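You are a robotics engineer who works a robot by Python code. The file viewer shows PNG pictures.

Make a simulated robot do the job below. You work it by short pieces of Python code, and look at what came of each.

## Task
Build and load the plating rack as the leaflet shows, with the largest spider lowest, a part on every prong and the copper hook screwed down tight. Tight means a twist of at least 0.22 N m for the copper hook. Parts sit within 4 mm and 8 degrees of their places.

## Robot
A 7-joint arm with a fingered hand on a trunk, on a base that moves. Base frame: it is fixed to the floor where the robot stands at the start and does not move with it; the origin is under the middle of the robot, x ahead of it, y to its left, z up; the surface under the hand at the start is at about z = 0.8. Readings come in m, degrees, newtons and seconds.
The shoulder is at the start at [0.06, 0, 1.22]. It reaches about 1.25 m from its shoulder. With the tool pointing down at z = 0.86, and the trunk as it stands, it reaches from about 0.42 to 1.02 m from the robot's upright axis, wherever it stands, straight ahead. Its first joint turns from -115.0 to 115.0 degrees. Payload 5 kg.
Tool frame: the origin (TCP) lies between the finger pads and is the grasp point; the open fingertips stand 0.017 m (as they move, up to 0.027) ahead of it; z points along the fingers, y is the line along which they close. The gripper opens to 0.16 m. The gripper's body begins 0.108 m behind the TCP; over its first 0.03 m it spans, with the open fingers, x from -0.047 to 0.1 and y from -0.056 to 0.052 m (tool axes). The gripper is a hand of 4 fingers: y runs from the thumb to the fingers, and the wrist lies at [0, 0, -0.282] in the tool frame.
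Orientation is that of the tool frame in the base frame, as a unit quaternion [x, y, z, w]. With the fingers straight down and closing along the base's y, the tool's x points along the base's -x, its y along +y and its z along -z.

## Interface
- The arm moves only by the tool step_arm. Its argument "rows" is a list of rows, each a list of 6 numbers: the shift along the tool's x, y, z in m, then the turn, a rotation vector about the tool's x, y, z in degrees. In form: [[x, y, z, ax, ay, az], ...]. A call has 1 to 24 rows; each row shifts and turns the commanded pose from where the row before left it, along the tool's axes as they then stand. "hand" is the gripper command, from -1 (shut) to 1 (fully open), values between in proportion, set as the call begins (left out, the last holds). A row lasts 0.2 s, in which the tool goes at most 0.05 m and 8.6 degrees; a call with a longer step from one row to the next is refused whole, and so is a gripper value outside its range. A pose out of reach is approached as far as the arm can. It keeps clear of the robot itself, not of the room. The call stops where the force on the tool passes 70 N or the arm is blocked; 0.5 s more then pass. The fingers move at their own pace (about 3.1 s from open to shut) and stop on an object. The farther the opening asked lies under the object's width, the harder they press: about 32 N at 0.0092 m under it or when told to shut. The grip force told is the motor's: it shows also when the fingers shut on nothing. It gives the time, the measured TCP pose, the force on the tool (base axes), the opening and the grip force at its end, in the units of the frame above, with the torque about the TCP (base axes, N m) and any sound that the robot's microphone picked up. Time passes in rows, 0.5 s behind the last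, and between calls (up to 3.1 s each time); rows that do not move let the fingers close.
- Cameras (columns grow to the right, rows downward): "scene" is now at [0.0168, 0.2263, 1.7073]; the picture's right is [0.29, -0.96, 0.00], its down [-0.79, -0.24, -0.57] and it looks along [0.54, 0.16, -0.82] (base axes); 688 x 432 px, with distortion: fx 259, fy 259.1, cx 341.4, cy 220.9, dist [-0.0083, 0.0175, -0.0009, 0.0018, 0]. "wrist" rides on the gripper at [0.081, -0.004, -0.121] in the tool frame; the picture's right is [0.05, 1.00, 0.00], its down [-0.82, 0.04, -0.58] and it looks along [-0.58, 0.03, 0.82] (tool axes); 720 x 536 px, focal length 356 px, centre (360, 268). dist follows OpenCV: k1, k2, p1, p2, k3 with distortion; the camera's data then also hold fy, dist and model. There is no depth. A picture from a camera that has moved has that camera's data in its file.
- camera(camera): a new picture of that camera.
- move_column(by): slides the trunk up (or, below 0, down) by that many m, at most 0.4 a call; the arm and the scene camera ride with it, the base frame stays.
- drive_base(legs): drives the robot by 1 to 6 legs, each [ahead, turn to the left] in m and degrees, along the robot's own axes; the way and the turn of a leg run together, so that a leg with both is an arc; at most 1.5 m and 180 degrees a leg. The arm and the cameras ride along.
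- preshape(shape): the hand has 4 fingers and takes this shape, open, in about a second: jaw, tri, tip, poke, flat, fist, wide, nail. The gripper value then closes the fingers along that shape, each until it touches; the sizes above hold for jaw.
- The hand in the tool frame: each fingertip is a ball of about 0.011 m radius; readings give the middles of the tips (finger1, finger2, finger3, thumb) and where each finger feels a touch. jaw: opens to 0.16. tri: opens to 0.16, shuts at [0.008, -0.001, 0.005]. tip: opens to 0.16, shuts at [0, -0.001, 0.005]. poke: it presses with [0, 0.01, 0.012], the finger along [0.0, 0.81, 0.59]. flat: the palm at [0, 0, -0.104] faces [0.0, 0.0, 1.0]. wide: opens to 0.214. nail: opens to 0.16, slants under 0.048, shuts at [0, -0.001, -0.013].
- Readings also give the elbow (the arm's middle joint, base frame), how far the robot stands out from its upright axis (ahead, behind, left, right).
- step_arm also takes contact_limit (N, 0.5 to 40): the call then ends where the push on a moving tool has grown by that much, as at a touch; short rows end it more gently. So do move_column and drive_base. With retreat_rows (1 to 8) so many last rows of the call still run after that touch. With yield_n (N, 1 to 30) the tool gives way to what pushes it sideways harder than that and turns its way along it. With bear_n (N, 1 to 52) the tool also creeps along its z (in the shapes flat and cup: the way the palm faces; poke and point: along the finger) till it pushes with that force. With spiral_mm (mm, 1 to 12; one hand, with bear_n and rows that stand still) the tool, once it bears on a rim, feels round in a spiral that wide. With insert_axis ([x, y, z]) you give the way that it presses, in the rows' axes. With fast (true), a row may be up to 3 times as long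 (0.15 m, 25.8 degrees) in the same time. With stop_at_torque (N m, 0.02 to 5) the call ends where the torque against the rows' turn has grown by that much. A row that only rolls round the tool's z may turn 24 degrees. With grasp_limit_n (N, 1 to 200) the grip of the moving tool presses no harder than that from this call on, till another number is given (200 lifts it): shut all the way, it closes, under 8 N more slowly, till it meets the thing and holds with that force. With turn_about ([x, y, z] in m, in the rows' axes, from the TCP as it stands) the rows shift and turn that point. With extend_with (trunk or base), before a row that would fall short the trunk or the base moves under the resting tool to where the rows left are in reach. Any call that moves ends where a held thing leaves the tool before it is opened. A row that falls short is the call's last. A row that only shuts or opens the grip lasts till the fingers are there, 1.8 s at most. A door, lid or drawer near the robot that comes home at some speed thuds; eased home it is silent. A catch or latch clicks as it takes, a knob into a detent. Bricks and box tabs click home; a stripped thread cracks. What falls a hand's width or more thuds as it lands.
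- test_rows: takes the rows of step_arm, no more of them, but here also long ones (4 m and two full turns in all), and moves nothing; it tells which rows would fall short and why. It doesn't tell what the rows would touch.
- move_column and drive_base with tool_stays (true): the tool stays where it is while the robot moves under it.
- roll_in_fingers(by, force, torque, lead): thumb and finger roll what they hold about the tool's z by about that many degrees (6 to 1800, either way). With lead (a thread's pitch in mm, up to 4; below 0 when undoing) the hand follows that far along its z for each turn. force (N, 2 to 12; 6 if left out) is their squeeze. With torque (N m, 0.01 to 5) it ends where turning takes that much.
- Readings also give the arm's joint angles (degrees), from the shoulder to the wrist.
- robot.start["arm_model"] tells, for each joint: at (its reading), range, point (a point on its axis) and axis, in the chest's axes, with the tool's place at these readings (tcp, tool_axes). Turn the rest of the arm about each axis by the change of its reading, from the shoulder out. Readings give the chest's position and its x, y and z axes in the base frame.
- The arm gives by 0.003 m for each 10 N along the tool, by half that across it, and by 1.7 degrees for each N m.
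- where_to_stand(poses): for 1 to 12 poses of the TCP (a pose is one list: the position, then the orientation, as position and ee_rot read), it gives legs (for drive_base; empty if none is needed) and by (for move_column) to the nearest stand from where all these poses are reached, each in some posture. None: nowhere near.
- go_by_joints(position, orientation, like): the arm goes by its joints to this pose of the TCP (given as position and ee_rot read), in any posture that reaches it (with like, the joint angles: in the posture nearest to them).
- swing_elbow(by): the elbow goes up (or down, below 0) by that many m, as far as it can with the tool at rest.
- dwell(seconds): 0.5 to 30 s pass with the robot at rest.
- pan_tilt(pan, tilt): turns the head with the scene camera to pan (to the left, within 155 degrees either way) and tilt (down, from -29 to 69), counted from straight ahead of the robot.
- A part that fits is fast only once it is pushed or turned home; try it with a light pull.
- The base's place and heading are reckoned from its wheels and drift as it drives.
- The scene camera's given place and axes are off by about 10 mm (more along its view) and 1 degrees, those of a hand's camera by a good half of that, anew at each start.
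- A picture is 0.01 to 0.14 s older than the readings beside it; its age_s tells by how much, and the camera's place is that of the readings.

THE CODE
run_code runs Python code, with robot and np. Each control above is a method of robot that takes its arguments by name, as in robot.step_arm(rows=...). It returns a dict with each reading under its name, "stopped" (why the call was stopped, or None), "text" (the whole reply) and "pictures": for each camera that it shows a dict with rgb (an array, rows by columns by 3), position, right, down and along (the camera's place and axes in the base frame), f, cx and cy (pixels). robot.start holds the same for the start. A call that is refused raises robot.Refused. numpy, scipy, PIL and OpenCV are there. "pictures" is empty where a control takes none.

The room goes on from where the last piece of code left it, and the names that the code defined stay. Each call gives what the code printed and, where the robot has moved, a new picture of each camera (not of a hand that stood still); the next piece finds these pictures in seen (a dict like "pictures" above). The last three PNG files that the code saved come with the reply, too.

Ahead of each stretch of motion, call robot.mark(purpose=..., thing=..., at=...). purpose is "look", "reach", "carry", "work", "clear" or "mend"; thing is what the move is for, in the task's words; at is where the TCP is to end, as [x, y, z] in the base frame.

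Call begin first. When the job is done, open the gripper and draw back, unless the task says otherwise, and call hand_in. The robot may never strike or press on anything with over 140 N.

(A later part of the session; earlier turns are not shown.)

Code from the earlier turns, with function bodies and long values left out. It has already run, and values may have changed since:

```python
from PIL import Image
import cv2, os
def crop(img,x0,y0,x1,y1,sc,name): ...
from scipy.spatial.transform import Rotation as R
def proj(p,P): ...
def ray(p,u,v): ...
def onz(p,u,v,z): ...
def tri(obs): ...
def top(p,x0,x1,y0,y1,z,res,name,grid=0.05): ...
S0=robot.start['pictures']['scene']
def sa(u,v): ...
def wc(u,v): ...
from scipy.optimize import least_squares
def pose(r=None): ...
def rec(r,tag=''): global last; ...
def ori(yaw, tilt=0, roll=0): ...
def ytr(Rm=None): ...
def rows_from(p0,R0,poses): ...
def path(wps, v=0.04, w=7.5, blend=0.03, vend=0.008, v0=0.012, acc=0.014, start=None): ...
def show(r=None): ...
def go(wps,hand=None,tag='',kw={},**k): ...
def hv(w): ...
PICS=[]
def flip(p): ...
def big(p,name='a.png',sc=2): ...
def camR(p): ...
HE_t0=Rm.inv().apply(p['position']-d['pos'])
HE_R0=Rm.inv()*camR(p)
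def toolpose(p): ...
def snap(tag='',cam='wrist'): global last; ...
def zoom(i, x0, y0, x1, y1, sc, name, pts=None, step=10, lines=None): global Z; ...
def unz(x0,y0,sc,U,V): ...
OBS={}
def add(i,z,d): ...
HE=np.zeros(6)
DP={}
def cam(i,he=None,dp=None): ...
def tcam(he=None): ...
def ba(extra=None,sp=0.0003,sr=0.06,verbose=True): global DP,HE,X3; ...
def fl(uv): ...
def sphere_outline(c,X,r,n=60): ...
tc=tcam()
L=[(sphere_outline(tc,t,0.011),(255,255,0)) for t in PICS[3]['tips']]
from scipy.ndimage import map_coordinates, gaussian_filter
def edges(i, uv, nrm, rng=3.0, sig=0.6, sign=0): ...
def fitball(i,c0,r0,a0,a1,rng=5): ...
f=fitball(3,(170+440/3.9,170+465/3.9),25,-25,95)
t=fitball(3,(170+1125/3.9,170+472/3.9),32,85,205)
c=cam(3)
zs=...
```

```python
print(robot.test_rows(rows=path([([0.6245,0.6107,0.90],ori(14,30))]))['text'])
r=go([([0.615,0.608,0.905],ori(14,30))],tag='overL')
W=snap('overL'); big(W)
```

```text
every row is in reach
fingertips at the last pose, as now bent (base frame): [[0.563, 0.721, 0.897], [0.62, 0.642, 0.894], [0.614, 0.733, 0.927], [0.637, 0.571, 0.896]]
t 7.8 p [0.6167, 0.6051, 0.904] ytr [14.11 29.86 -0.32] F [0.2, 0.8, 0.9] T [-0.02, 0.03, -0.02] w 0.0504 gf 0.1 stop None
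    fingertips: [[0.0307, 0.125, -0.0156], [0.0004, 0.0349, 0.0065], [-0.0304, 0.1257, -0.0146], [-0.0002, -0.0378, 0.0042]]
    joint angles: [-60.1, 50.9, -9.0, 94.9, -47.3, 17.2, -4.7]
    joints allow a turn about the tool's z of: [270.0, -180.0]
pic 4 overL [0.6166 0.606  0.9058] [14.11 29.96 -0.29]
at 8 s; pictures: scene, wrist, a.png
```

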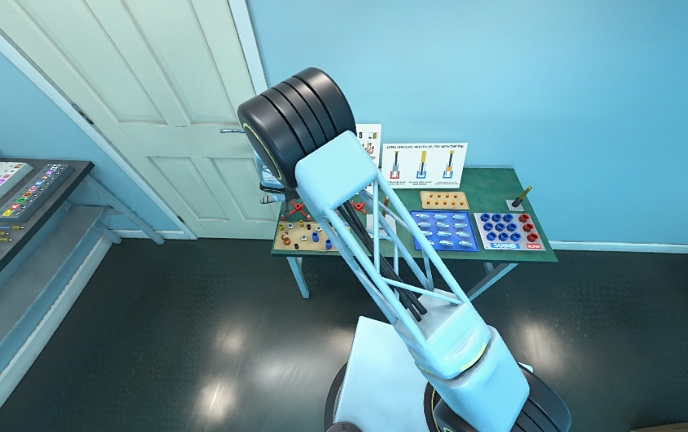

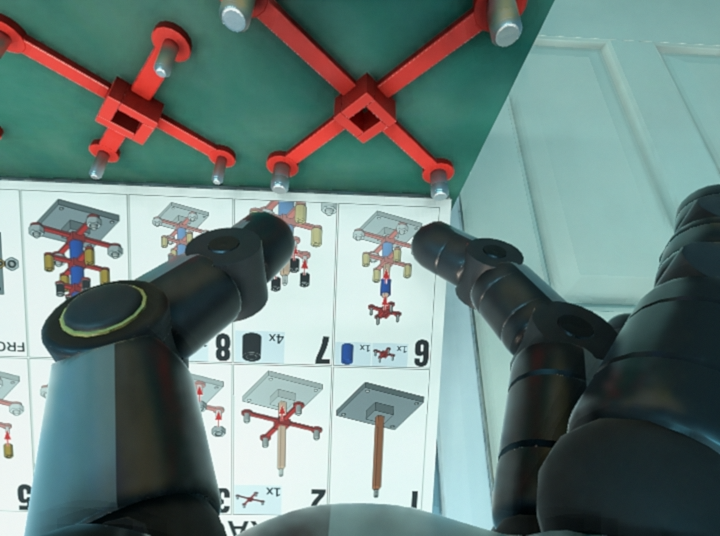

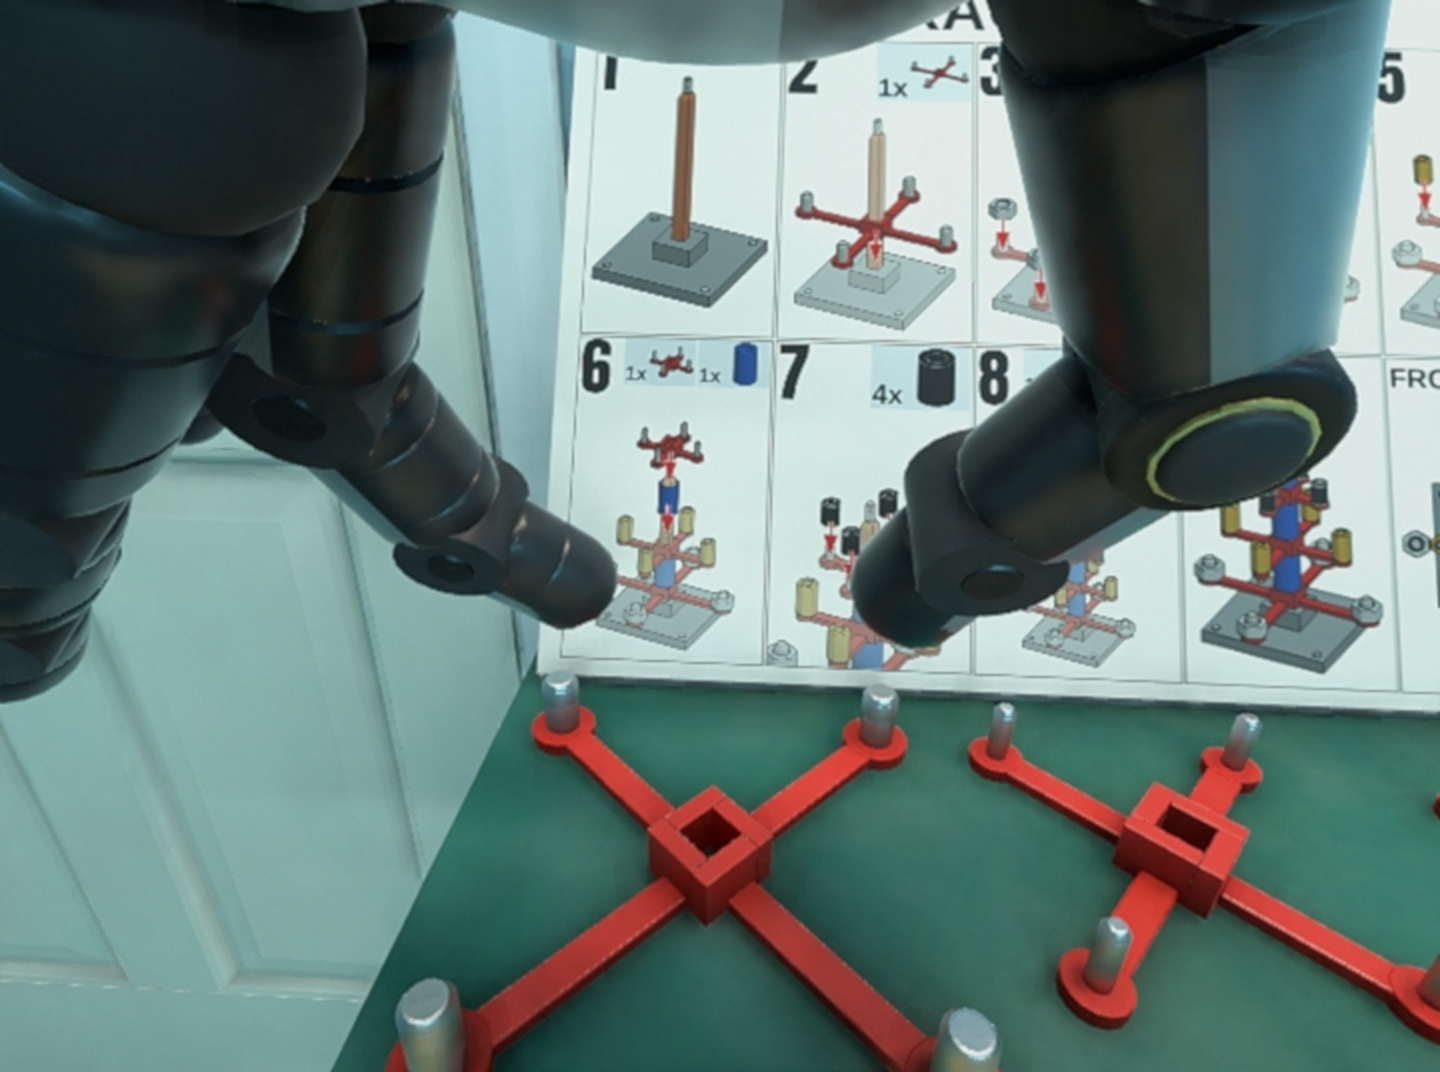

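```python
W=snap('overL2')
zoom(5,180,325,440,536,5,'a.png'); zoom(5,470,335,720,536,5,'b.png')
```

```text
pic 5 overL2 [0.6166 0.606  0.9058] [14.11 29.96 -0.29]
at 8 s; pictures: a.png, b.png
```

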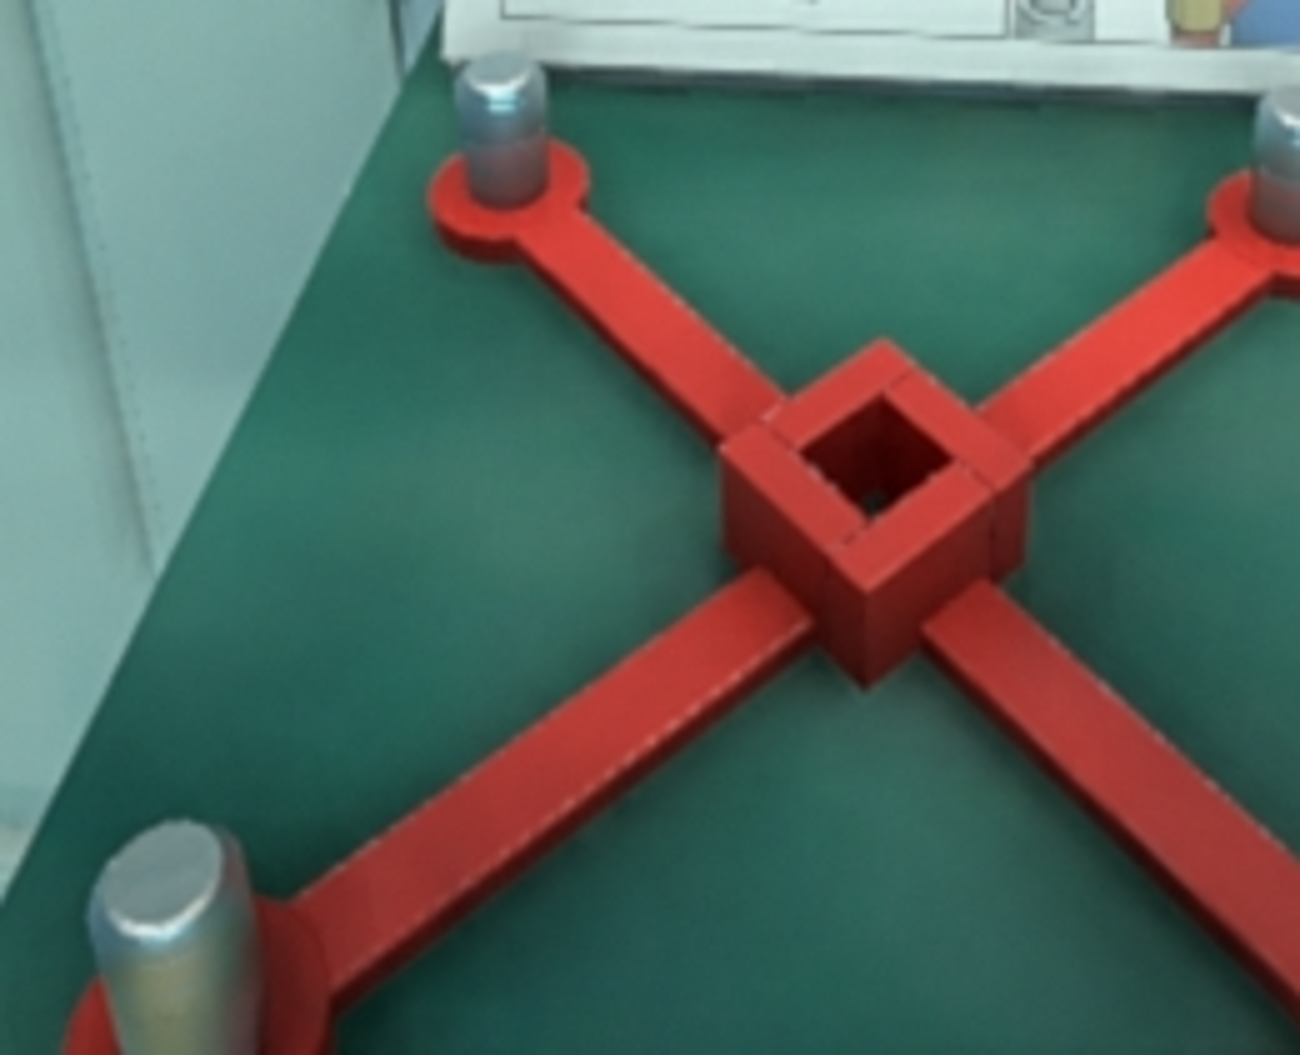

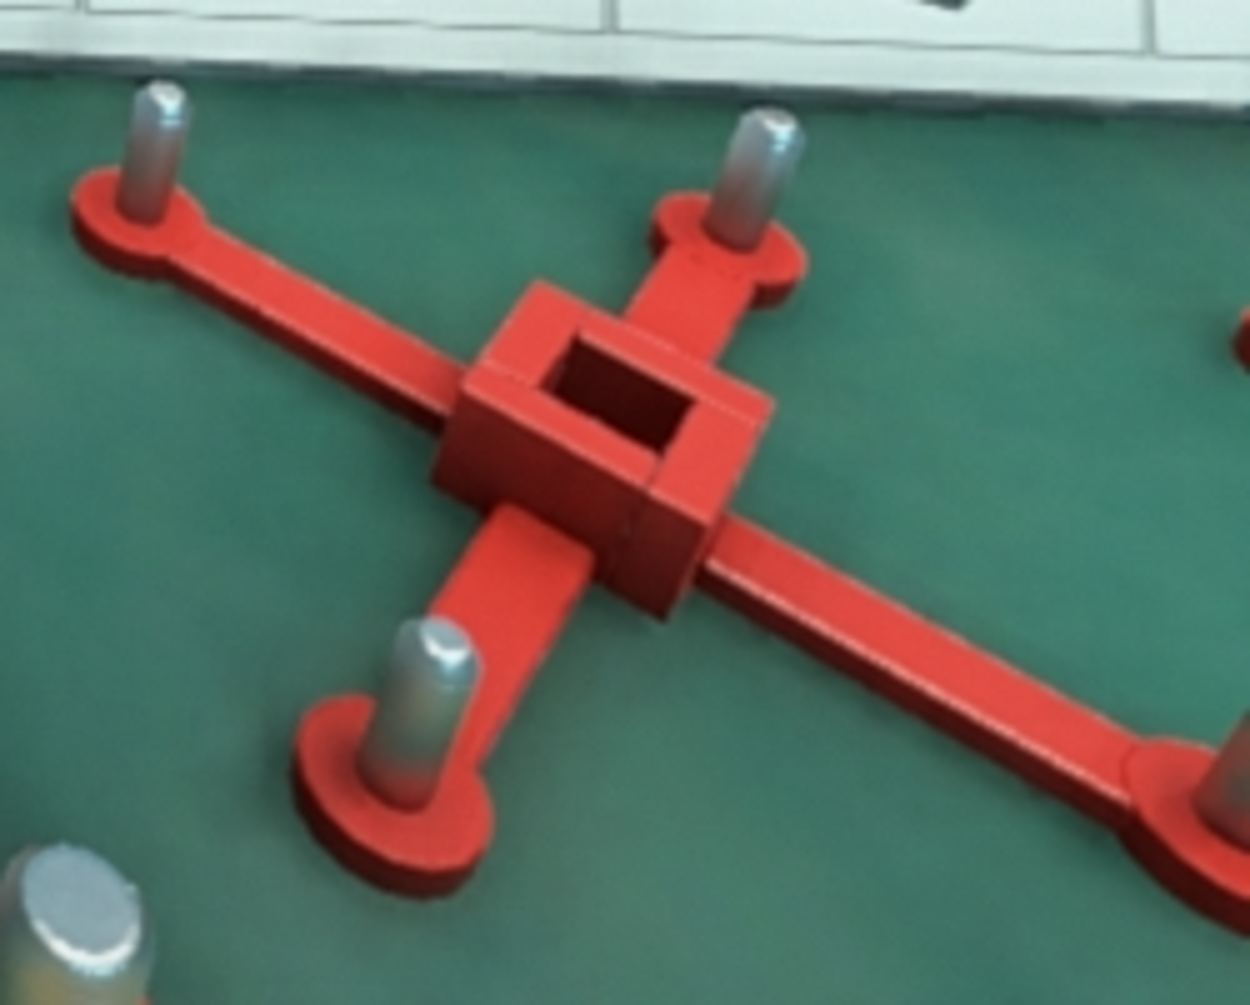

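```python
add(5,(180,325,5),dict(Lfl=(500,73),Lnl=(163,878),Lh=(876,456)))
add(5,(0,0,2),dict(Lfr=(881,693)))
add(5,(470,335,5),dict(Mfl=(164,92),Mfr=(772,120),Mnl=(445,638),Lnr=(82,900),Mh=(614.5,390.6),Mcf=(541,281),Mcr=(777,402),Mcn=(706,527),Mcl=(463,380),Mbn=(666,619)))
add(3,(340,250,8),dict(Mcf=(626,377),Mcr=(722,525),Mcn=(556,607),Mcl=(464,452),Mbn=(545,650)))
ba(verbose=False)
def level(he,X):
    o=[]
    z=np.array([X[n][2] for n in ['Lfl','Lfr','Lnr','Lnl','Mfl','Mfr','Mnr','Mnl','Sfl','Sfr','Snr','Snl']]); o+=list((z-z.mean())/0.001)
    z=np.array([X[n][2] for n in ['Pfl','Pfr','Pnr','Pnl']]); o+=list((z-z.mean())/0.0005)
    c=np.mean([X[n] for n in ['Pfl','Pfr','Pnr','Pnl']],0); o+=list((X['stud']-c)[:2]/0.0005)
    return np.array(o)
ba(level)
tc=tcam()
for b,tp in ((f,PICS[3]['tips'][1]),(t,PICS[3]['tips'][3])):
    d=ray(tc,*fl(b[0])); s=(np.array(tp)-tc['position'])@d; print(tp,'radius at that distance',b[1]/356*s,'offset',tc['position']+d*s-tp)
```

```text
HE mm [ 1.25  1.21 -5.29] deg [-0.66 -0.36  0.27] sd [1.37 1.96 2.2 ] [0.09 0.19 0.13] cost 36.778381334798425 232
 dp 0 [-0.   -0.02  0.01] [ 0.014 -0.    -0.025]
 dp 2 [0.03 0.07 0.06] [ 0.003 -0.025  0.009]
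 dp 3 [-0.    0.01 -0.06] [-0.008  0.004  0.061]
 dp 5 [-0.02 -0.06 -0.01] [ 0.013  0.018 -0.041]
HE mm [ 1.62  1.5  -5.36] deg [-0.62 -0.37  0.26] sd [1.07 1.77 1.83] [0.07 0.13 0.13] cost 39.65957295423735 250
 dp 0 [0.01 0.01 0.01] [ 0.022  0.003 -0.029]
 dp 2 [0.01 0.04 0.14] [-0.007 -0.026  0.014]
 dp 3 [-0.01  0.03 -0.13] [-0.003  0.01   0.061]
 dp 5 [-0.01 -0.09 -0.02] [ 0.01   0.011 -0.046]
Lfl [0.6656 0.6783 0.8252] [(2, 0.3, 0.4), (3, 0.2, -0.1), (5, -0.2, -0.1)]
Lfr [0.6928 0.5715 0.8249] [(2, -0.2, 0.2), (3, -0.2, -0.2), (0, 0.2, -0.2), (5, 0.1, 0.1)]
Lnr [0.585  0.5446 0.8266] [(2, 0.1, 0.2), (3, -0.2, 0.2), (5, 0.0, -0.2)]
Lnl [0.5585 0.6519 0.8254] [(2, -0.2, -0.3), (3, 0.0, -0.3), (5, 0.1, 0.2)]
Mfl [0.6966 0.5312 0.8256] [(2, 0.0, -0.2), (3, 0.0, 0.5), (0, 0.2, 0.5), (5, -0.1, -0.3)]
Mfr [0.7159 0.4547 0.8252] [(2, 0.1, 0.3), (0, 0.2, 0.3), (5, -0.1, -0.2)]
Mnr [0.6388 0.4346 0.8258] [(2, -0.1, -0.1), (3, 0.1, -0.2), (0, 0.2, 0.5)]
Mnl [0.6198 0.5117 0.8258] [(2, 0.1, 0.0), (3, 0.1, 0.2), (0, -0.1, 0.2), (5, -0.1, -0.1)]
Sfr [0.7293 0.3376 0.8254] [(2, 0.1, 0.3), (3, 0.0, -0.2), (0, 0.0, -0.0)]
Snr [0.6803 0.3238 0.8259] [(2, -0.0, 0.2), (3, 0.1, -0.3), (0, 0.1, 0.3)]
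Snl [0.6668 0.3728 0.8256] [(2, -0.0, 0.0), (3, -0.0, 0.1), (0, -0.0, -0.1)]
Lh [0.6241 0.6111 0.8182] [(2, -0.3, -0.5), (5, 0.1, 0.2)]
Mh [0.6674 0.4835 0.8174] [(2, -0.2, -0.0), (3, 0.4, 0.5), (0, -0.2, -0.2), (5, -0.1, -0.0)]
Sh [0.6975 0.3553 0.8188] [(2, -0.4, -0.1), (3, 0.0, 0.4), (0, 0.0, -0.5)]
Pfl [0.6617 0.3011 0.8133] [(2, -0.1, -0.1), (3, 0.0, 0.2), (0, -0.2, -0.4)]
Pfr [0.6861 0.2044 0.813 ] [(2, -0.2, 0.1), (0, 0.1, -0.1)]
Pnr [0.5892 0.1804 0.8129] [(2, -0.3, 0.2), (0, 0.2, -0.1)]
Pnl [0.565  0.2773 0.8132] [(2, 0.1, 0.1), (0, -0.1, -0.1)]
stud [0.6253 0.2405 1.0135] [(2, 0.1, -0.0), (0, 0.0, 0.1)]
K1 [0.5828 0.398  0.8255] [(2, 0.6, -0.1), (3, -0.2, -0.0), (0, -0.2, 0.1)]
K2 [0.5725 0.4444 0.8249] [(2, 0.5, 0.4), (3, 0.0, -0.5), (0, -0.1, 0.3)]
K3 [0.5378 0.5281 0.8238] [(2, 0.0, -0.1), (3, -0.0, 0.1)]
Y1 [0.5413 0.5576 0.8372] [(2, 0.0, -0.2), (3, -0.1, 0.1)]
Y2 [0.5437 0.4278 0.838 ] [(2, -0.0, -0.1), (0, 0.1, 0.1)]
N1 [0.5221 0.6038 0.8183] [(2, 0.0, -0.0), (3, -0.0, 0.0)]
N2 [0.5413 0.4838 0.8195] [(2, 0.0, -0.1), (3, -0.0, 0.0)]
N3 [0.5366 0.3842 0.8205] [(2, 0.1, 0.3), (0, -0.1, -0.3)]
Cfl [0.6681 0.3128 0.8129] [(2, 0.1, -0.5), (3, -0.2, 0.5), (0, -0.2, -0.3)]
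Cfr [0.6973 0.1978 0.8117] [(2, -0.0, -0.0), (0, 0.0, 0.0)]
Cnr [0.5825 0.169  0.809 ] [(2, 0.0, 0.0), (0, -0.0, -0.0)]
Cnl [0.5536 0.2841 0.8124] [(2, 0.0, 0.1), (0, -0.0, -0.1)]
Bnl [0.6035 0.2549 0.8288] [(2, 0.0, 0.0), (0, -0.0, -0.0)]
Bnr [0.6124 0.2186 0.8277] [(2, -0.1, -0.2), (0, 0.1, 0.3)]
Bfr [0.647  0.2267 0.8312] [(2, 0.0, 0.1), (0, -0.0, -0.1)]
Sfl [0.7157 0.3864 0.8254] [(3, -0.0, 0.0), (0, 0.0, -0.0)]
Mcf [0.6846 0.4871 0.8171] [(5, 0.1, 0.2), (3, -0.1, -0.8)]
Mcr [0.672  0.4659 0.8168] [(5, 0.1, 0.3), (3, -0.0, -1.1)]
Mcn [0.6514 0.4786 0.8157] [(5, -0.0, -0.0), (3, 0.0, 0.1)]
Mcl [0.6635 0.4998 0.8175] [(5, -0.1, -0.2), (3, 0.0, 0.5)]
Mbn [0.6515 0.4786 0.8017] [(5, 0.1, 0.1), (3, -0.0, -0.4)]
[0.0004, 0.0349, 0.0065] radius at that distance 0.010622796269921667 offset [0.00110937 0.00044626 0.00055378]
[-0.0002, -0.0378, 0.0042] radius at that distance 0.013165612326164363 offset [ 0.00139136 -0.0014156   0.00048899]
at 8 s; pictures: none, as the robot has not moved
```

```python
FT=[(fl(f[0]),np.array(PICS[3]['tips'][1])),(fl(t[0]),np.array(PICS[3]['tips'][3]))]
def extra(he,X):
    c=tcam(he); return np.r_[level(he,X),np.concatenate([(proj(c,P)[0]-uv)/1.6 for uv,P in FT])]
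ba(extra,verbose=False)
def spider(k):
    P=np.array([X3[k+n] for n in ('fl','fr','nr','nl')]); c=P.mean(0)
    a=[np.degrees(np.arctan2(*(p-c)[[1,0]]))+90*j for j,p in enumerate(P)]
    return c,np.mean(a),np.linalg.norm((P-c)[:,:2],axis=1).mean()
for k in 'LMS': print(k,spider(k),X3[k+'h'])
print(X3['stud'],X3['Mbn'])
G=np.array([0,-0.0005,0.005])
def at(P,Rm): return (np.array(P,float)-Rm.apply(G),Rm)
cL,aL,_=spider('L'); hL=(cL+X3['Lh'])/2
r=go([at([hL[0],hL[1],0.86],ori(aL-45,30)),at([hL[0],hL[1],0.838],ori(aL-45,30))],hand=hv(0.044),v=0.02,tag='preL')
W=snap('preL'); big(W)
```

```text
HE mm [ 0.53  1.91 -5.91] deg [-0.65 -0.34  0.24] sd [0.62 0.62 0.91] [0.06 0.11 0.09] cost 42.07594415700518 254
 dp 0 [0.01 0.05 0.01] [ 0.029  0.001 -0.022]
 dp 2 [-0.04  0.09  0.15] [ 0.002 -0.018  0.018]
 dp 3 [ 0.06 -0.09 -0.05] [-0.016 -0.005  0.052]
 dp 5 [-0.03 -0.04 -0.11] [ 0.015  0.015 -0.047]
L (array([0.62592448, 0.61231078, 0.82631212]), np.float64(148.99907751230273), np.float64(0.07816240756896803)) [0.62451551 0.61183441 0.81901486]
M (array([0.66824846, 0.48381533, 0.82638307]), np.float64(149.21954171041324), np.float64(0.056067846016833144)) [0.66782209 0.4841946  0.81819975]
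S (array([0.6985947 , 0.35599715, 0.82619936]), np.float64(150.62190857474144), np.float64(0.03590289042529279)) [0.69806064 0.35616715 0.81932394]
[0.62606904 0.24123521 1.01405759] [0.65183293 0.47936991 0.80264473]
t 11.0 p [0.6247, 0.6102, 0.8406] ytr [1.0414e+02 3.0410e+01 3.0000e-02] F [-0.3, 0.5, 0.0] T [0.0, -0.01, 0.0] w 0.0433 gf 0.1 stop None
    fingertips: [[0.0301, 0.1215, -0.012], [0.0009, 0.0317, 0.0061], [-0.03, 0.1215, -0.0132], [-0.0001, -0.0345, 0.004]]
    joint angles: [-3.1, 80.8, 62.0, 83.4, -57.0, 37.0, -125.9]
    joints allow a turn about the tool's z of: [360.0, -50.0]
pic 6 preL [0.6239 0.6101 0.8435] [1.0413e+02 3.0430e+01 9.0000e-02]
at 11 s; pictures: scene, wrist, a.png
```

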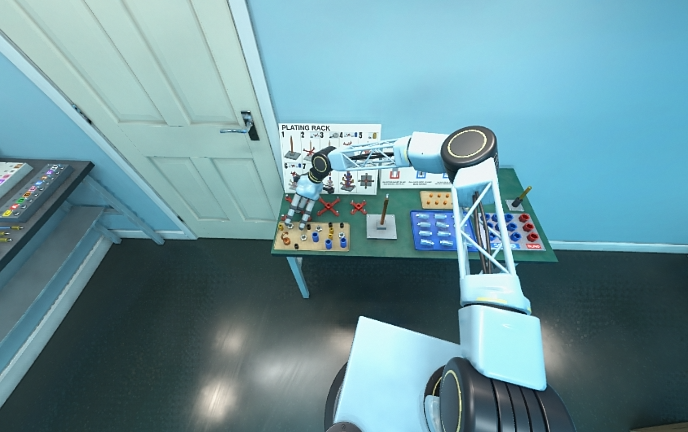

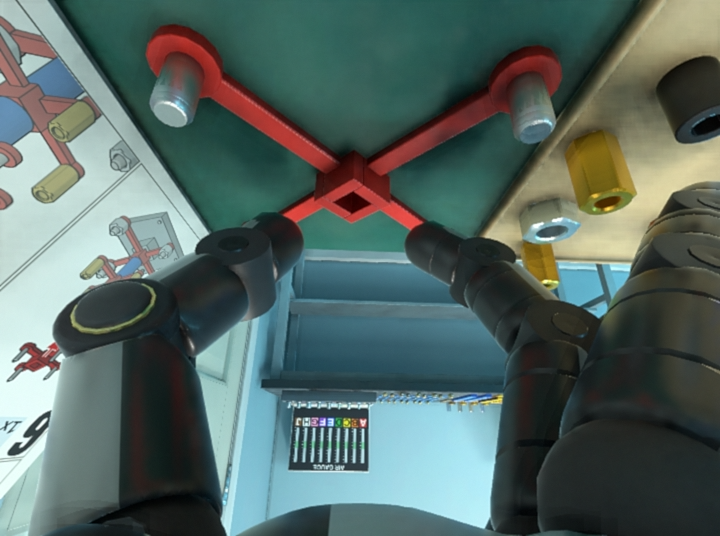

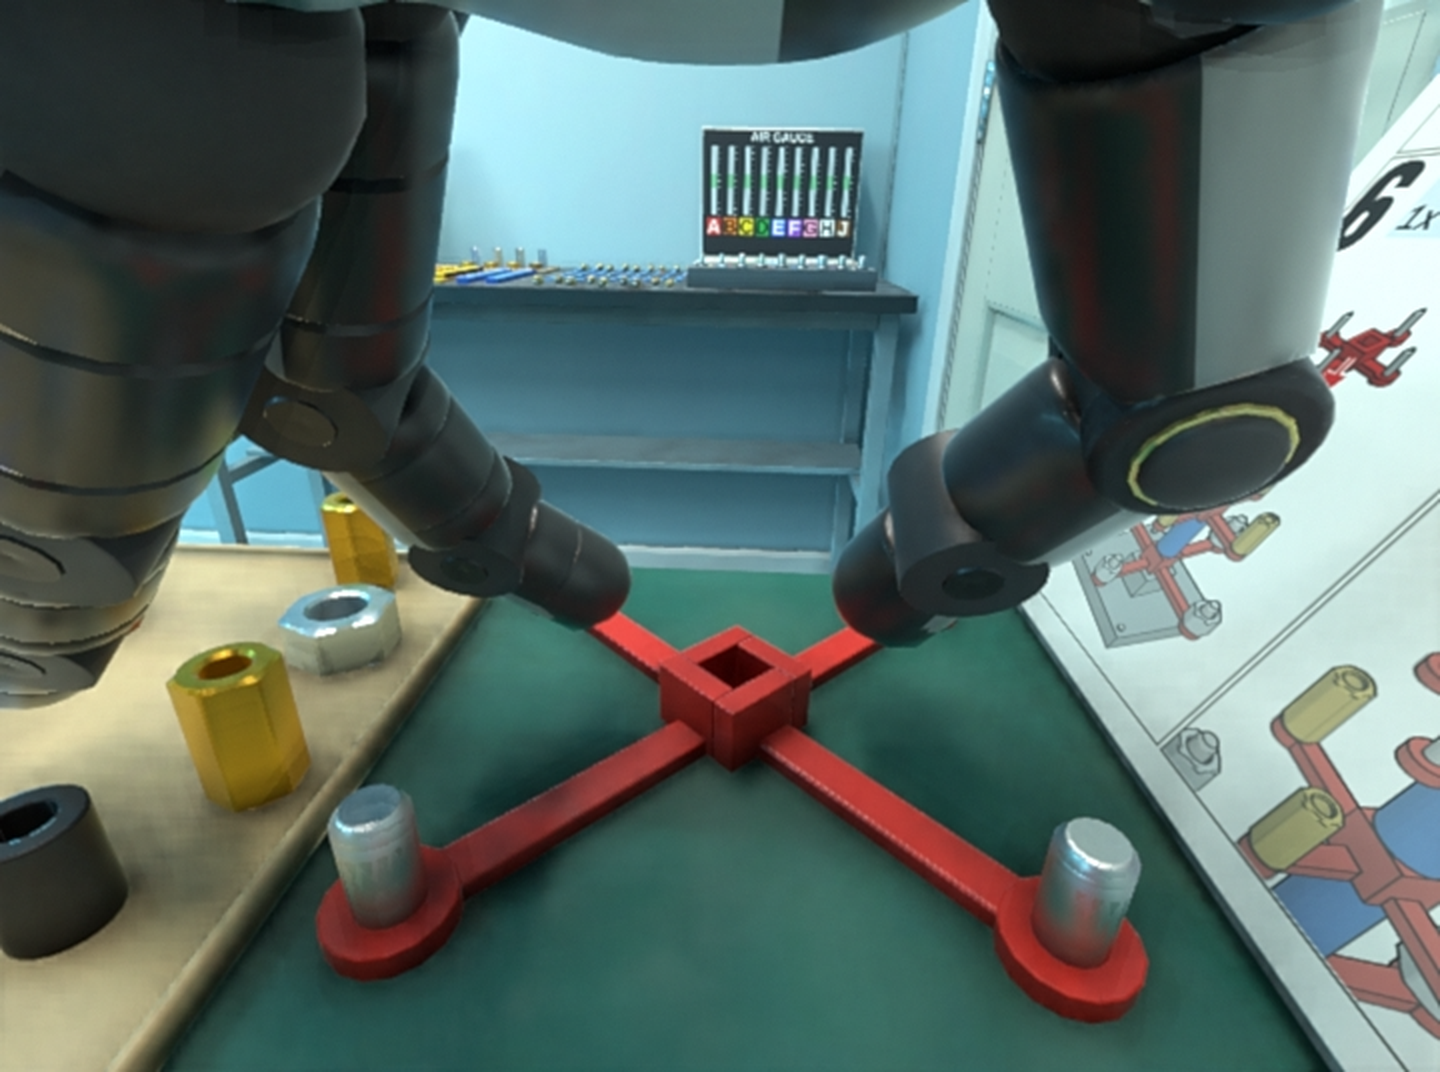

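```python
s1=seen['scene']['rgb']
A=np.vstack([S0['rgb'][190:258,268:400],s1[190:258,268:400]])
Image.fromarray(A).resize((132*8,136*8),Image.LANCZOS).save('a.png')
zoom(6,300,290,430,400,9,'b.png'); zoom(6,0,230,600,520,2.5,'c.png')
```

```text
at 11 s; pictures: a.png, b.png, c.png
```

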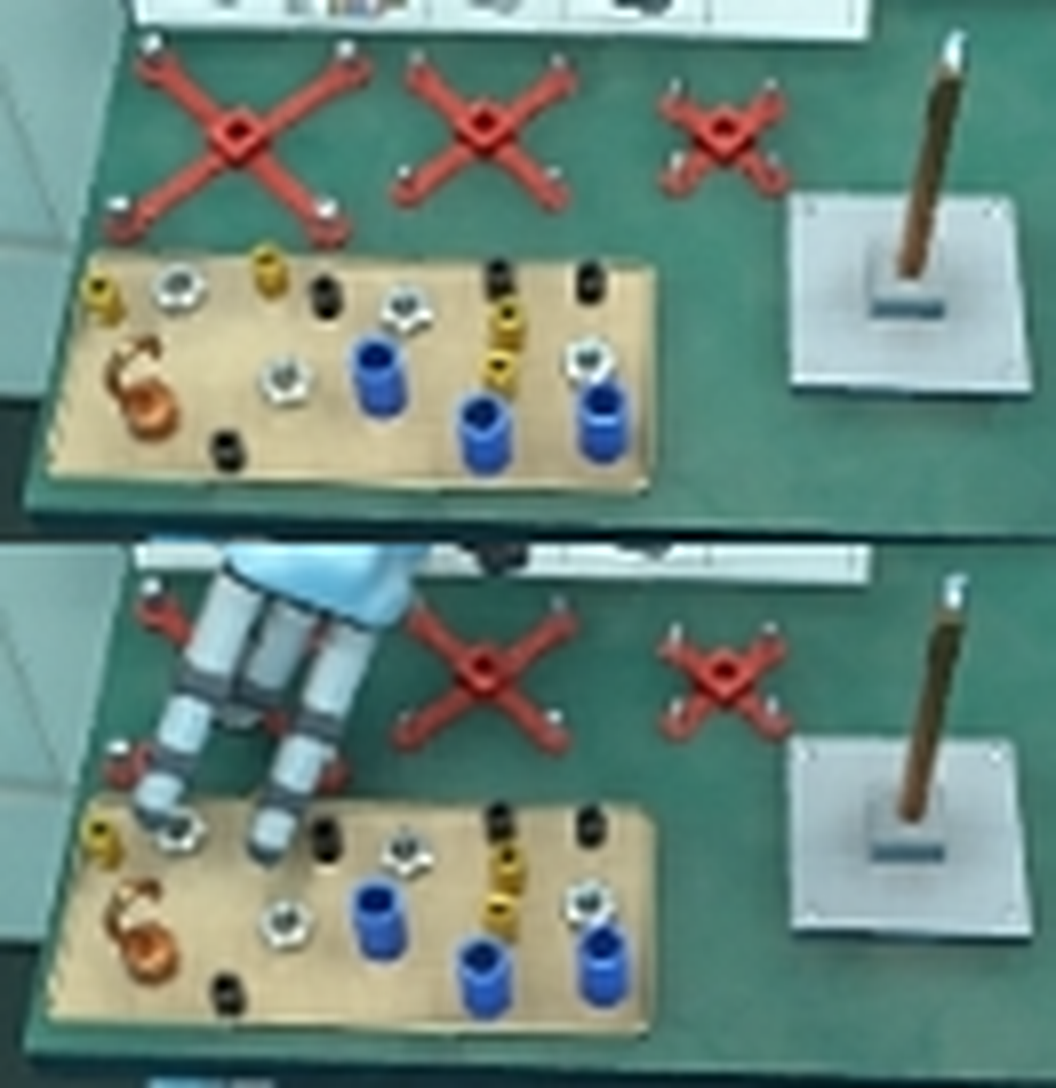

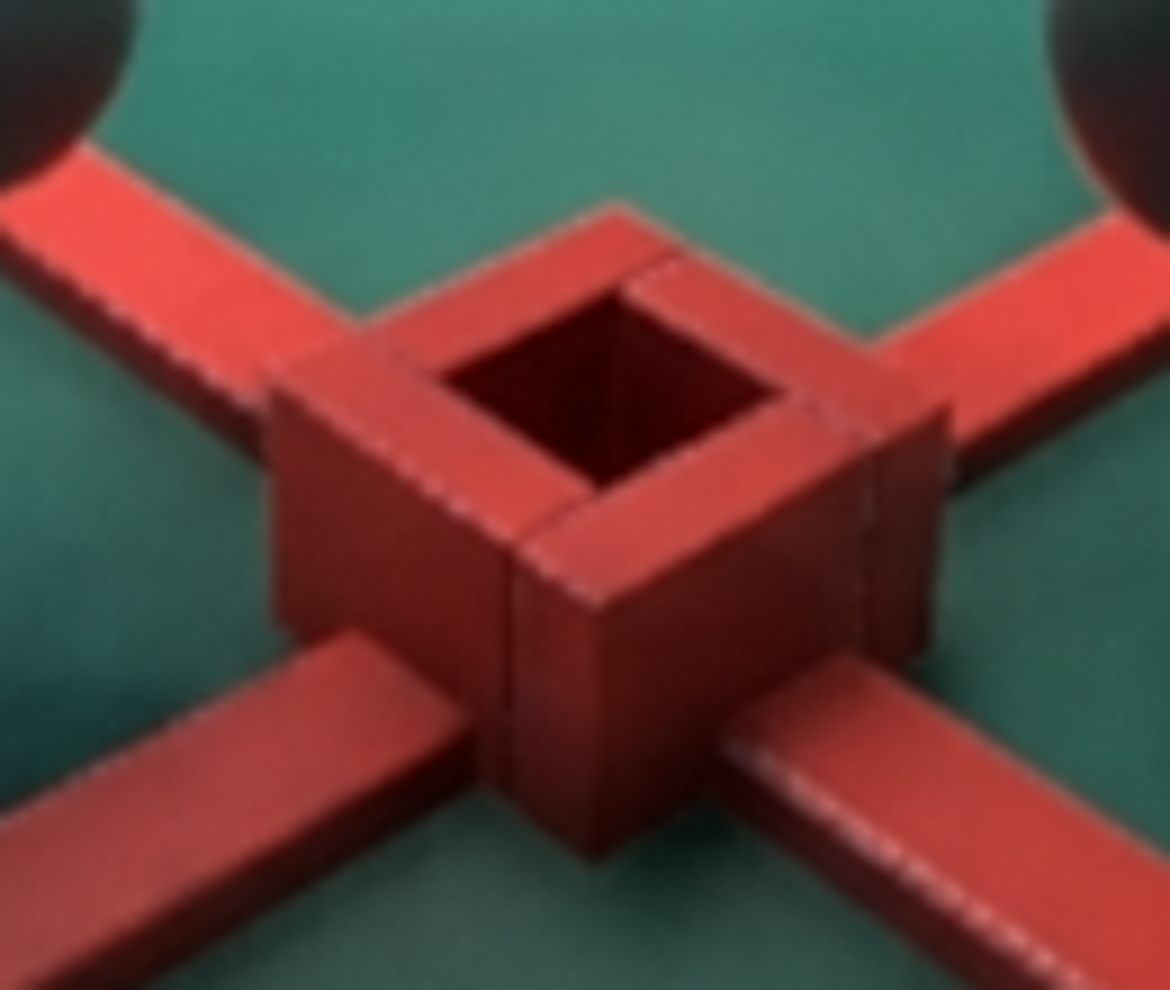

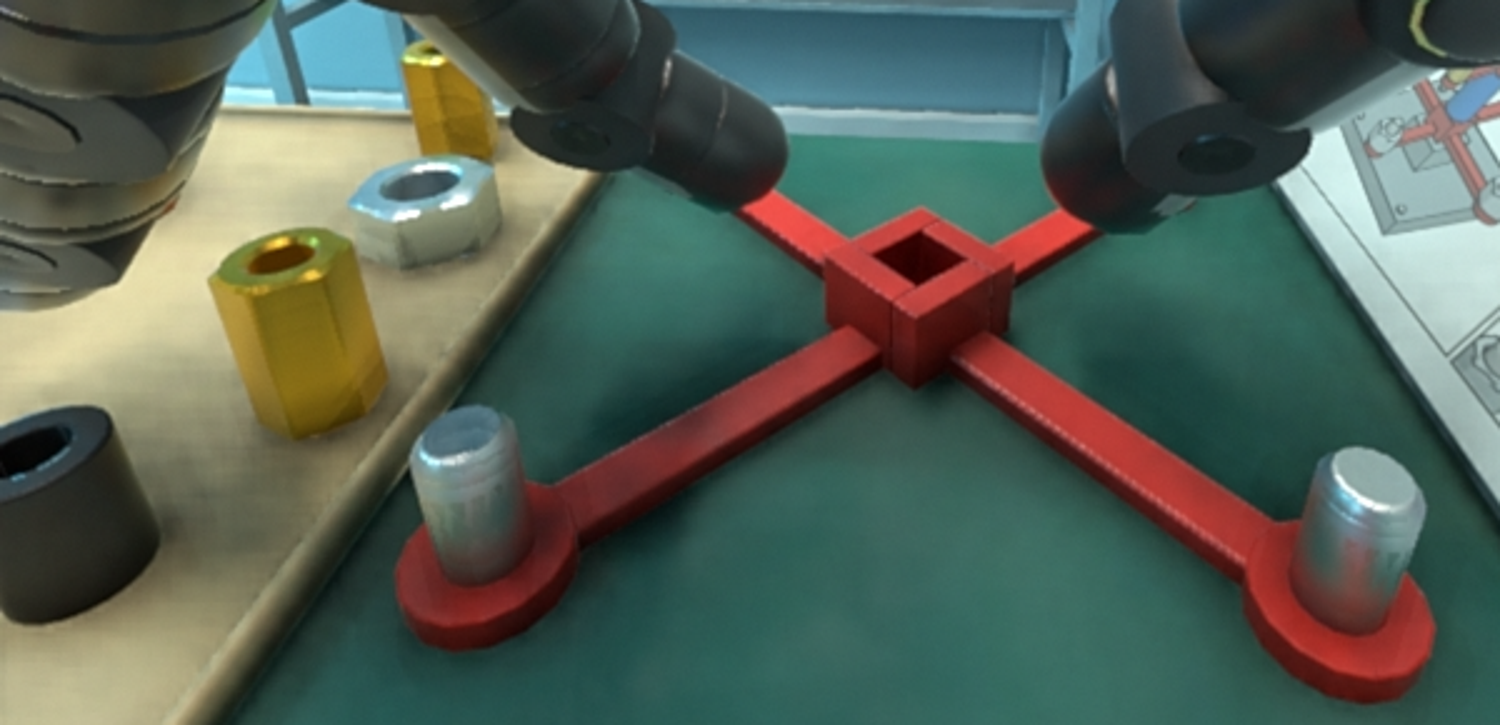

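```python
W=snap('preL2')
g=lambda i:cv2.cvtColor(PICS[i]['p']['rgb'],cv2.COLOR_RGB2GRAY).astype(np.float32)[0:200,100:620]
print(cv2.phaseCorrelate(g(6),g(7)),PICS[6]['p']['age_s'])
add(7,(300,290,9),dict(Lcl=(618,200),Lcf=(953,400),Lcr=(598,608),Lcn=(265,372),Lbr=(594,864),Lbn=(277,620),Lbf=(930,648)))
add(7,(0,230,2.5),dict(Lnr=(461,433),Lfr=(1370,473),Y1=(282,257),N1=(421,184)))
add(5,(180,325,5),dict(Lcf=(884,338),Lcr=(1034,463),Lcn=(866,593),Lcl=(720,449),Lbn=(864,690),Lbr=(1024,563)))
ba(extra)
```

```text
pic 7 preL2 [0.6239 0.6101 0.8435] [1.0413e+02 3.0430e+01 9.0000e-02]
((-0.006158418305858504, 0.0001824534227807817), 0.9772826119882089) 0.03
HE mm [ 0.9   1.04 -5.54] deg [-0.66 -0.44  0.23] sd [0.46 0.37 0.62] [0.06 0.09 0.08] cost 55.389869211432256 292
 dp 0 [0.01 0.05 0.02] [0.046 0.007 0.001]
 dp 2 [-0.05  0.13  0.05] [-0.007 -0.025  0.039]
 dp 3 [-0.08 -0.21 -0.03] [-0.042  0.004  0.073]
 dp 5 [-0.   -0.1   0.15] [ 0.011 -0.003 -0.047]
 dp 7 [ 0.13  0.12 -0.19] [-0.005  0.049 -0.05 ]
Lfl [0.6663 0.6782 0.8262] [(2, 0.3, 0.5), (3, 0.2, -0.0), (5, -0.2, -0.2)]
Lfr [0.693  0.5715 0.8266] [(2, 0.2, 0.2), (3, 0.1, -0.0), (0, 0.7, -0.4), (5, 0.1, 0.6), (7, 0.1, -0.4)]
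Lnr [0.5861 0.5443 0.8269] [(2, -0.3, 0.2), (3, -0.6, 0.1), (5, -0.0, -0.4), (7, -0.1, 0.2)]
Lnl [0.5593 0.6517 0.8262] [(2, -0.2, -0.3), (3, 0.1, -0.3), (5, 0.1, 0.2)]
Mfl [0.6973 0.5312 0.8267] [(2, 0.1, -0.2), (3, 0.0, 0.5), (0, 0.2, 0.4), (5, -0.1, -0.3)]
Mfr [0.7167 0.4547 0.8262] [(2, 0.1, 0.3), (0, 0.2, 0.3), (5, -0.1, -0.2)]
Mnr [0.6396 0.4347 0.8266] [(2, -0.1, -0.1), (3, 0.1, -0.2), (0, 0.1, 0.5)]
Mnl [0.6205 0.5116 0.8267] [(2, 0.2, 0.0), (3, 0.0, 0.1), (0, -0.1, 0.2), (5, -0.0, -0.1)]
Sfr [0.7302 0.3378 0.8262] [(2, 0.1, 0.3), (3, -0.0, -0.2), (0, 0.0, -0.1)]
Snr [0.6813 0.324  0.8266] [(2, 0.0, 0.2), (3, 0.1, -0.3), (0, 0.1, 0.3)]
Snl [0.6677 0.3729 0.8263] [(2, 0.1, 0.0), (3, -0.0, 0.1), (0, -0.1, -0.1)]
Lh [0.6248 0.611  0.8191] [(2, -0.3, -0.5), (5, 0.1, 0.2)]
Mh [0.6681 0.4834 0.8184] [(2, -0.1, -0.0), (3, 0.3, 0.5), (0, -0.2, -0.2), (5, -0.1, -0.0)]
Sh [0.6984 0.3555 0.8194] [(2, -0.3, -0.1), (3, 0.0, 0.4), (0, 0.0, -0.5)]
Pfl [0.6627 0.3013 0.8139] [(2, -0.1, -0.1), (3, 0.0, 0.2), (0, -0.2, -0.4)]
Pfr [0.6872 0.2046 0.8136] [(2, -0.2, 0.1), (0, 0.1, -0.1)]
Pnr [0.5903 0.1805 0.8135] [(2, -0.3, 0.1), (0, 0.3, -0.1)]
Pnl [0.5661 0.2773 0.8138] [(2, 0.1, 0.0), (0, -0.1, -0.1)]
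stud [0.6263 0.2405 1.0139] [(2, 0.2, -0.0), (0, -0.0, 0.2)]
K1 [0.5837 0.398  0.8261] [(2, 0.7, -0.1), (3, -0.2, -0.1), (0, -0.2, 0.1)]
K2 [0.5734 0.4444 0.8257] [(2, 0.6, 0.4), (3, 0.0, -0.6), (0, -0.2, 0.3)]
K3 [0.5387 0.5281 0.8241] [(2, 0.0, -0.1), (3, -0.0, 0.0)]
Y1 [0.5427 0.5593 0.8339] [(2, -0.6, -0.3), (3, 0.1, 0.2), (7, -0.0, 0.1)]
Y2 [0.5446 0.4275 0.839 ] [(2, -0.0, -0.1), (0, 0.1, 0.1)]
N1 [0.5229 0.6036 0.8188] [(2, -0.0, -0.1), (3, -0.1, -0.1), (7, -0.1, 0.1)]
N2 [0.5423 0.4838 0.8198] [(2, 0.0, -0.0), (3, -0.0, 0.0)]
N3 [0.5375 0.384  0.8214] [(2, 0.1, 0.3), (0, -0.1, -0.3)]
Cfl [0.6691 0.313  0.8135] [(2, 0.1, -0.5), (3, -0.2, 0.5), (0, -0.2, -0.3)]
Cfr [0.6985 0.198  0.8122] [(2, -0.0, -0.0), (0, 0.0, 0.0)]
Cnr [0.5837 0.1691 0.8094] [(2, 0.0, 0.0), (0, -0.0, -0.0)]
Cnl [0.5547 0.2841 0.8131] [(2, 0.0, 0.0), (0, -0.0, -0.1)]
Bnl [0.6045 0.2549 0.8294] [(2, 0.0, 0.0), (0, -0.0, -0.0)]
Bnr [0.6135 0.2187 0.8282] [(2, -0.1, -0.2), (0, 0.1, 0.3)]
Bfr [0.6481 0.2268 0.8318] [(2, 0.0, 0.1), (0, -0.0, -0.1)]
Sfl [0.7165 0.3866 0.8262] [(3, -0.0, 0.0), (0, 0.0, -0.0)]
Mcf [0.6852 0.4871 0.8182] [(5, 0.1, 0.2), (3, -0.1, -0.8)]
Mcr [0.6726 0.4659 0.8179] [(5, 0.1, 0.3), (3, -0.0, -1.1)]
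Mcn [0.6521 0.4786 0.8167] [(5, -0.0, -0.0), (3, 0.0, 0.1)]
Mcl [0.6642 0.4998 0.8186] [(5, -0.1, -0.2), (3, 0.0, 0.5)]
Mbn [0.6522 0.4786 0.8028] [(5, 0.1, 0.1), (3, -0.0, -0.4)]
Lcl [0.6218 0.6282 0.8178] [(7, 0.3, -0.3), (5, 0.2, 0.4)]
Lcf [0.6431 0.6155 0.8177] [(7, -0.2, 0.2), (5, -0.1, -0.4)]
Lcr [0.6304 0.5943 0.8175] [(7, -0.1, 0.1), (5, -0.0, -0.1)]
Lcn [0.6091 0.6071 0.8175] [(7, 0.2, -0.1), (5, 0.1, 0.2)]
Lbr [0.6304 0.5948 0.8021] [(7, 0.1, -0.1), (5, 0.1, 0.1)]
Lbn [0.6096 0.6072 0.8022] [(7, -0.2, 0.1), (5, -0.1, -0.2)]
at 11 s; pictures: none, as the robot has not moved
```

```python
tc=tcam()
def onx(u,v,x):
    d=ray(tc,*unz(0,0,2,u,v)); return np.round(tc['position']+d*(x-tc['position'][0])/d[0],4)
for n,o in (('w50',[(450,567),(287,415),(992,582),(1232,448)]),('w43',[(465,567),(298,420),(973,582),(1214,456)])):
    print(n,onx(*o[0],0.011),onx(*o[1],0.012),onx(*o[2],0.014),onx(*o[3],0.017))
print('open f1 distal',onx(160,705,0.041),'f1 mid',onx(85,575,0.042),'thumb',onx(1225,592,0.014),onx(1258,452,0.017))
print('f2 base dir',onx(400,20,0.0),onx(380,200,0.0),'thumb base',onx(1190,20,0),onx(1210,200,0))
print('spare',onx(15,660,0.041),onx(10,555,0.042))
zoom(2,0,380,300,536,5,'a.png'); zoom(3,100,315,500,536,3.75,'b.png')
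```

```text
w50 [ 0.011   0.0525 -0.0128] [ 0.012   0.0628 -0.0538] [ 0.014  -0.0477 -0.0187] [ 0.017  -0.0664 -0.0575]
w43 [ 0.011   0.0495 -0.013 ] [ 0.012   0.0617 -0.0528] [ 0.014  -0.0444 -0.0185] [ 0.017  -0.065  -0.0559]
open f1 distal [ 0.041   0.0934 -0.0139] f1 mid [ 0.042   0.0728 -0.0573] thumb [ 0.014  -0.0883 -0.0181] [ 0.017  -0.07   -0.0569]
f2 base dir [ 0.      0.0328 -0.0986] [-0.      0.0427 -0.0796] thumb base [ 0.     -0.0453 -0.099 ] [ 0.     -0.0568 -0.0811]
spare [ 0.041  0.105 -0.03 ] [ 0.042   0.0786 -0.0611]
at 11 s; pictures: a.png, b.png
```

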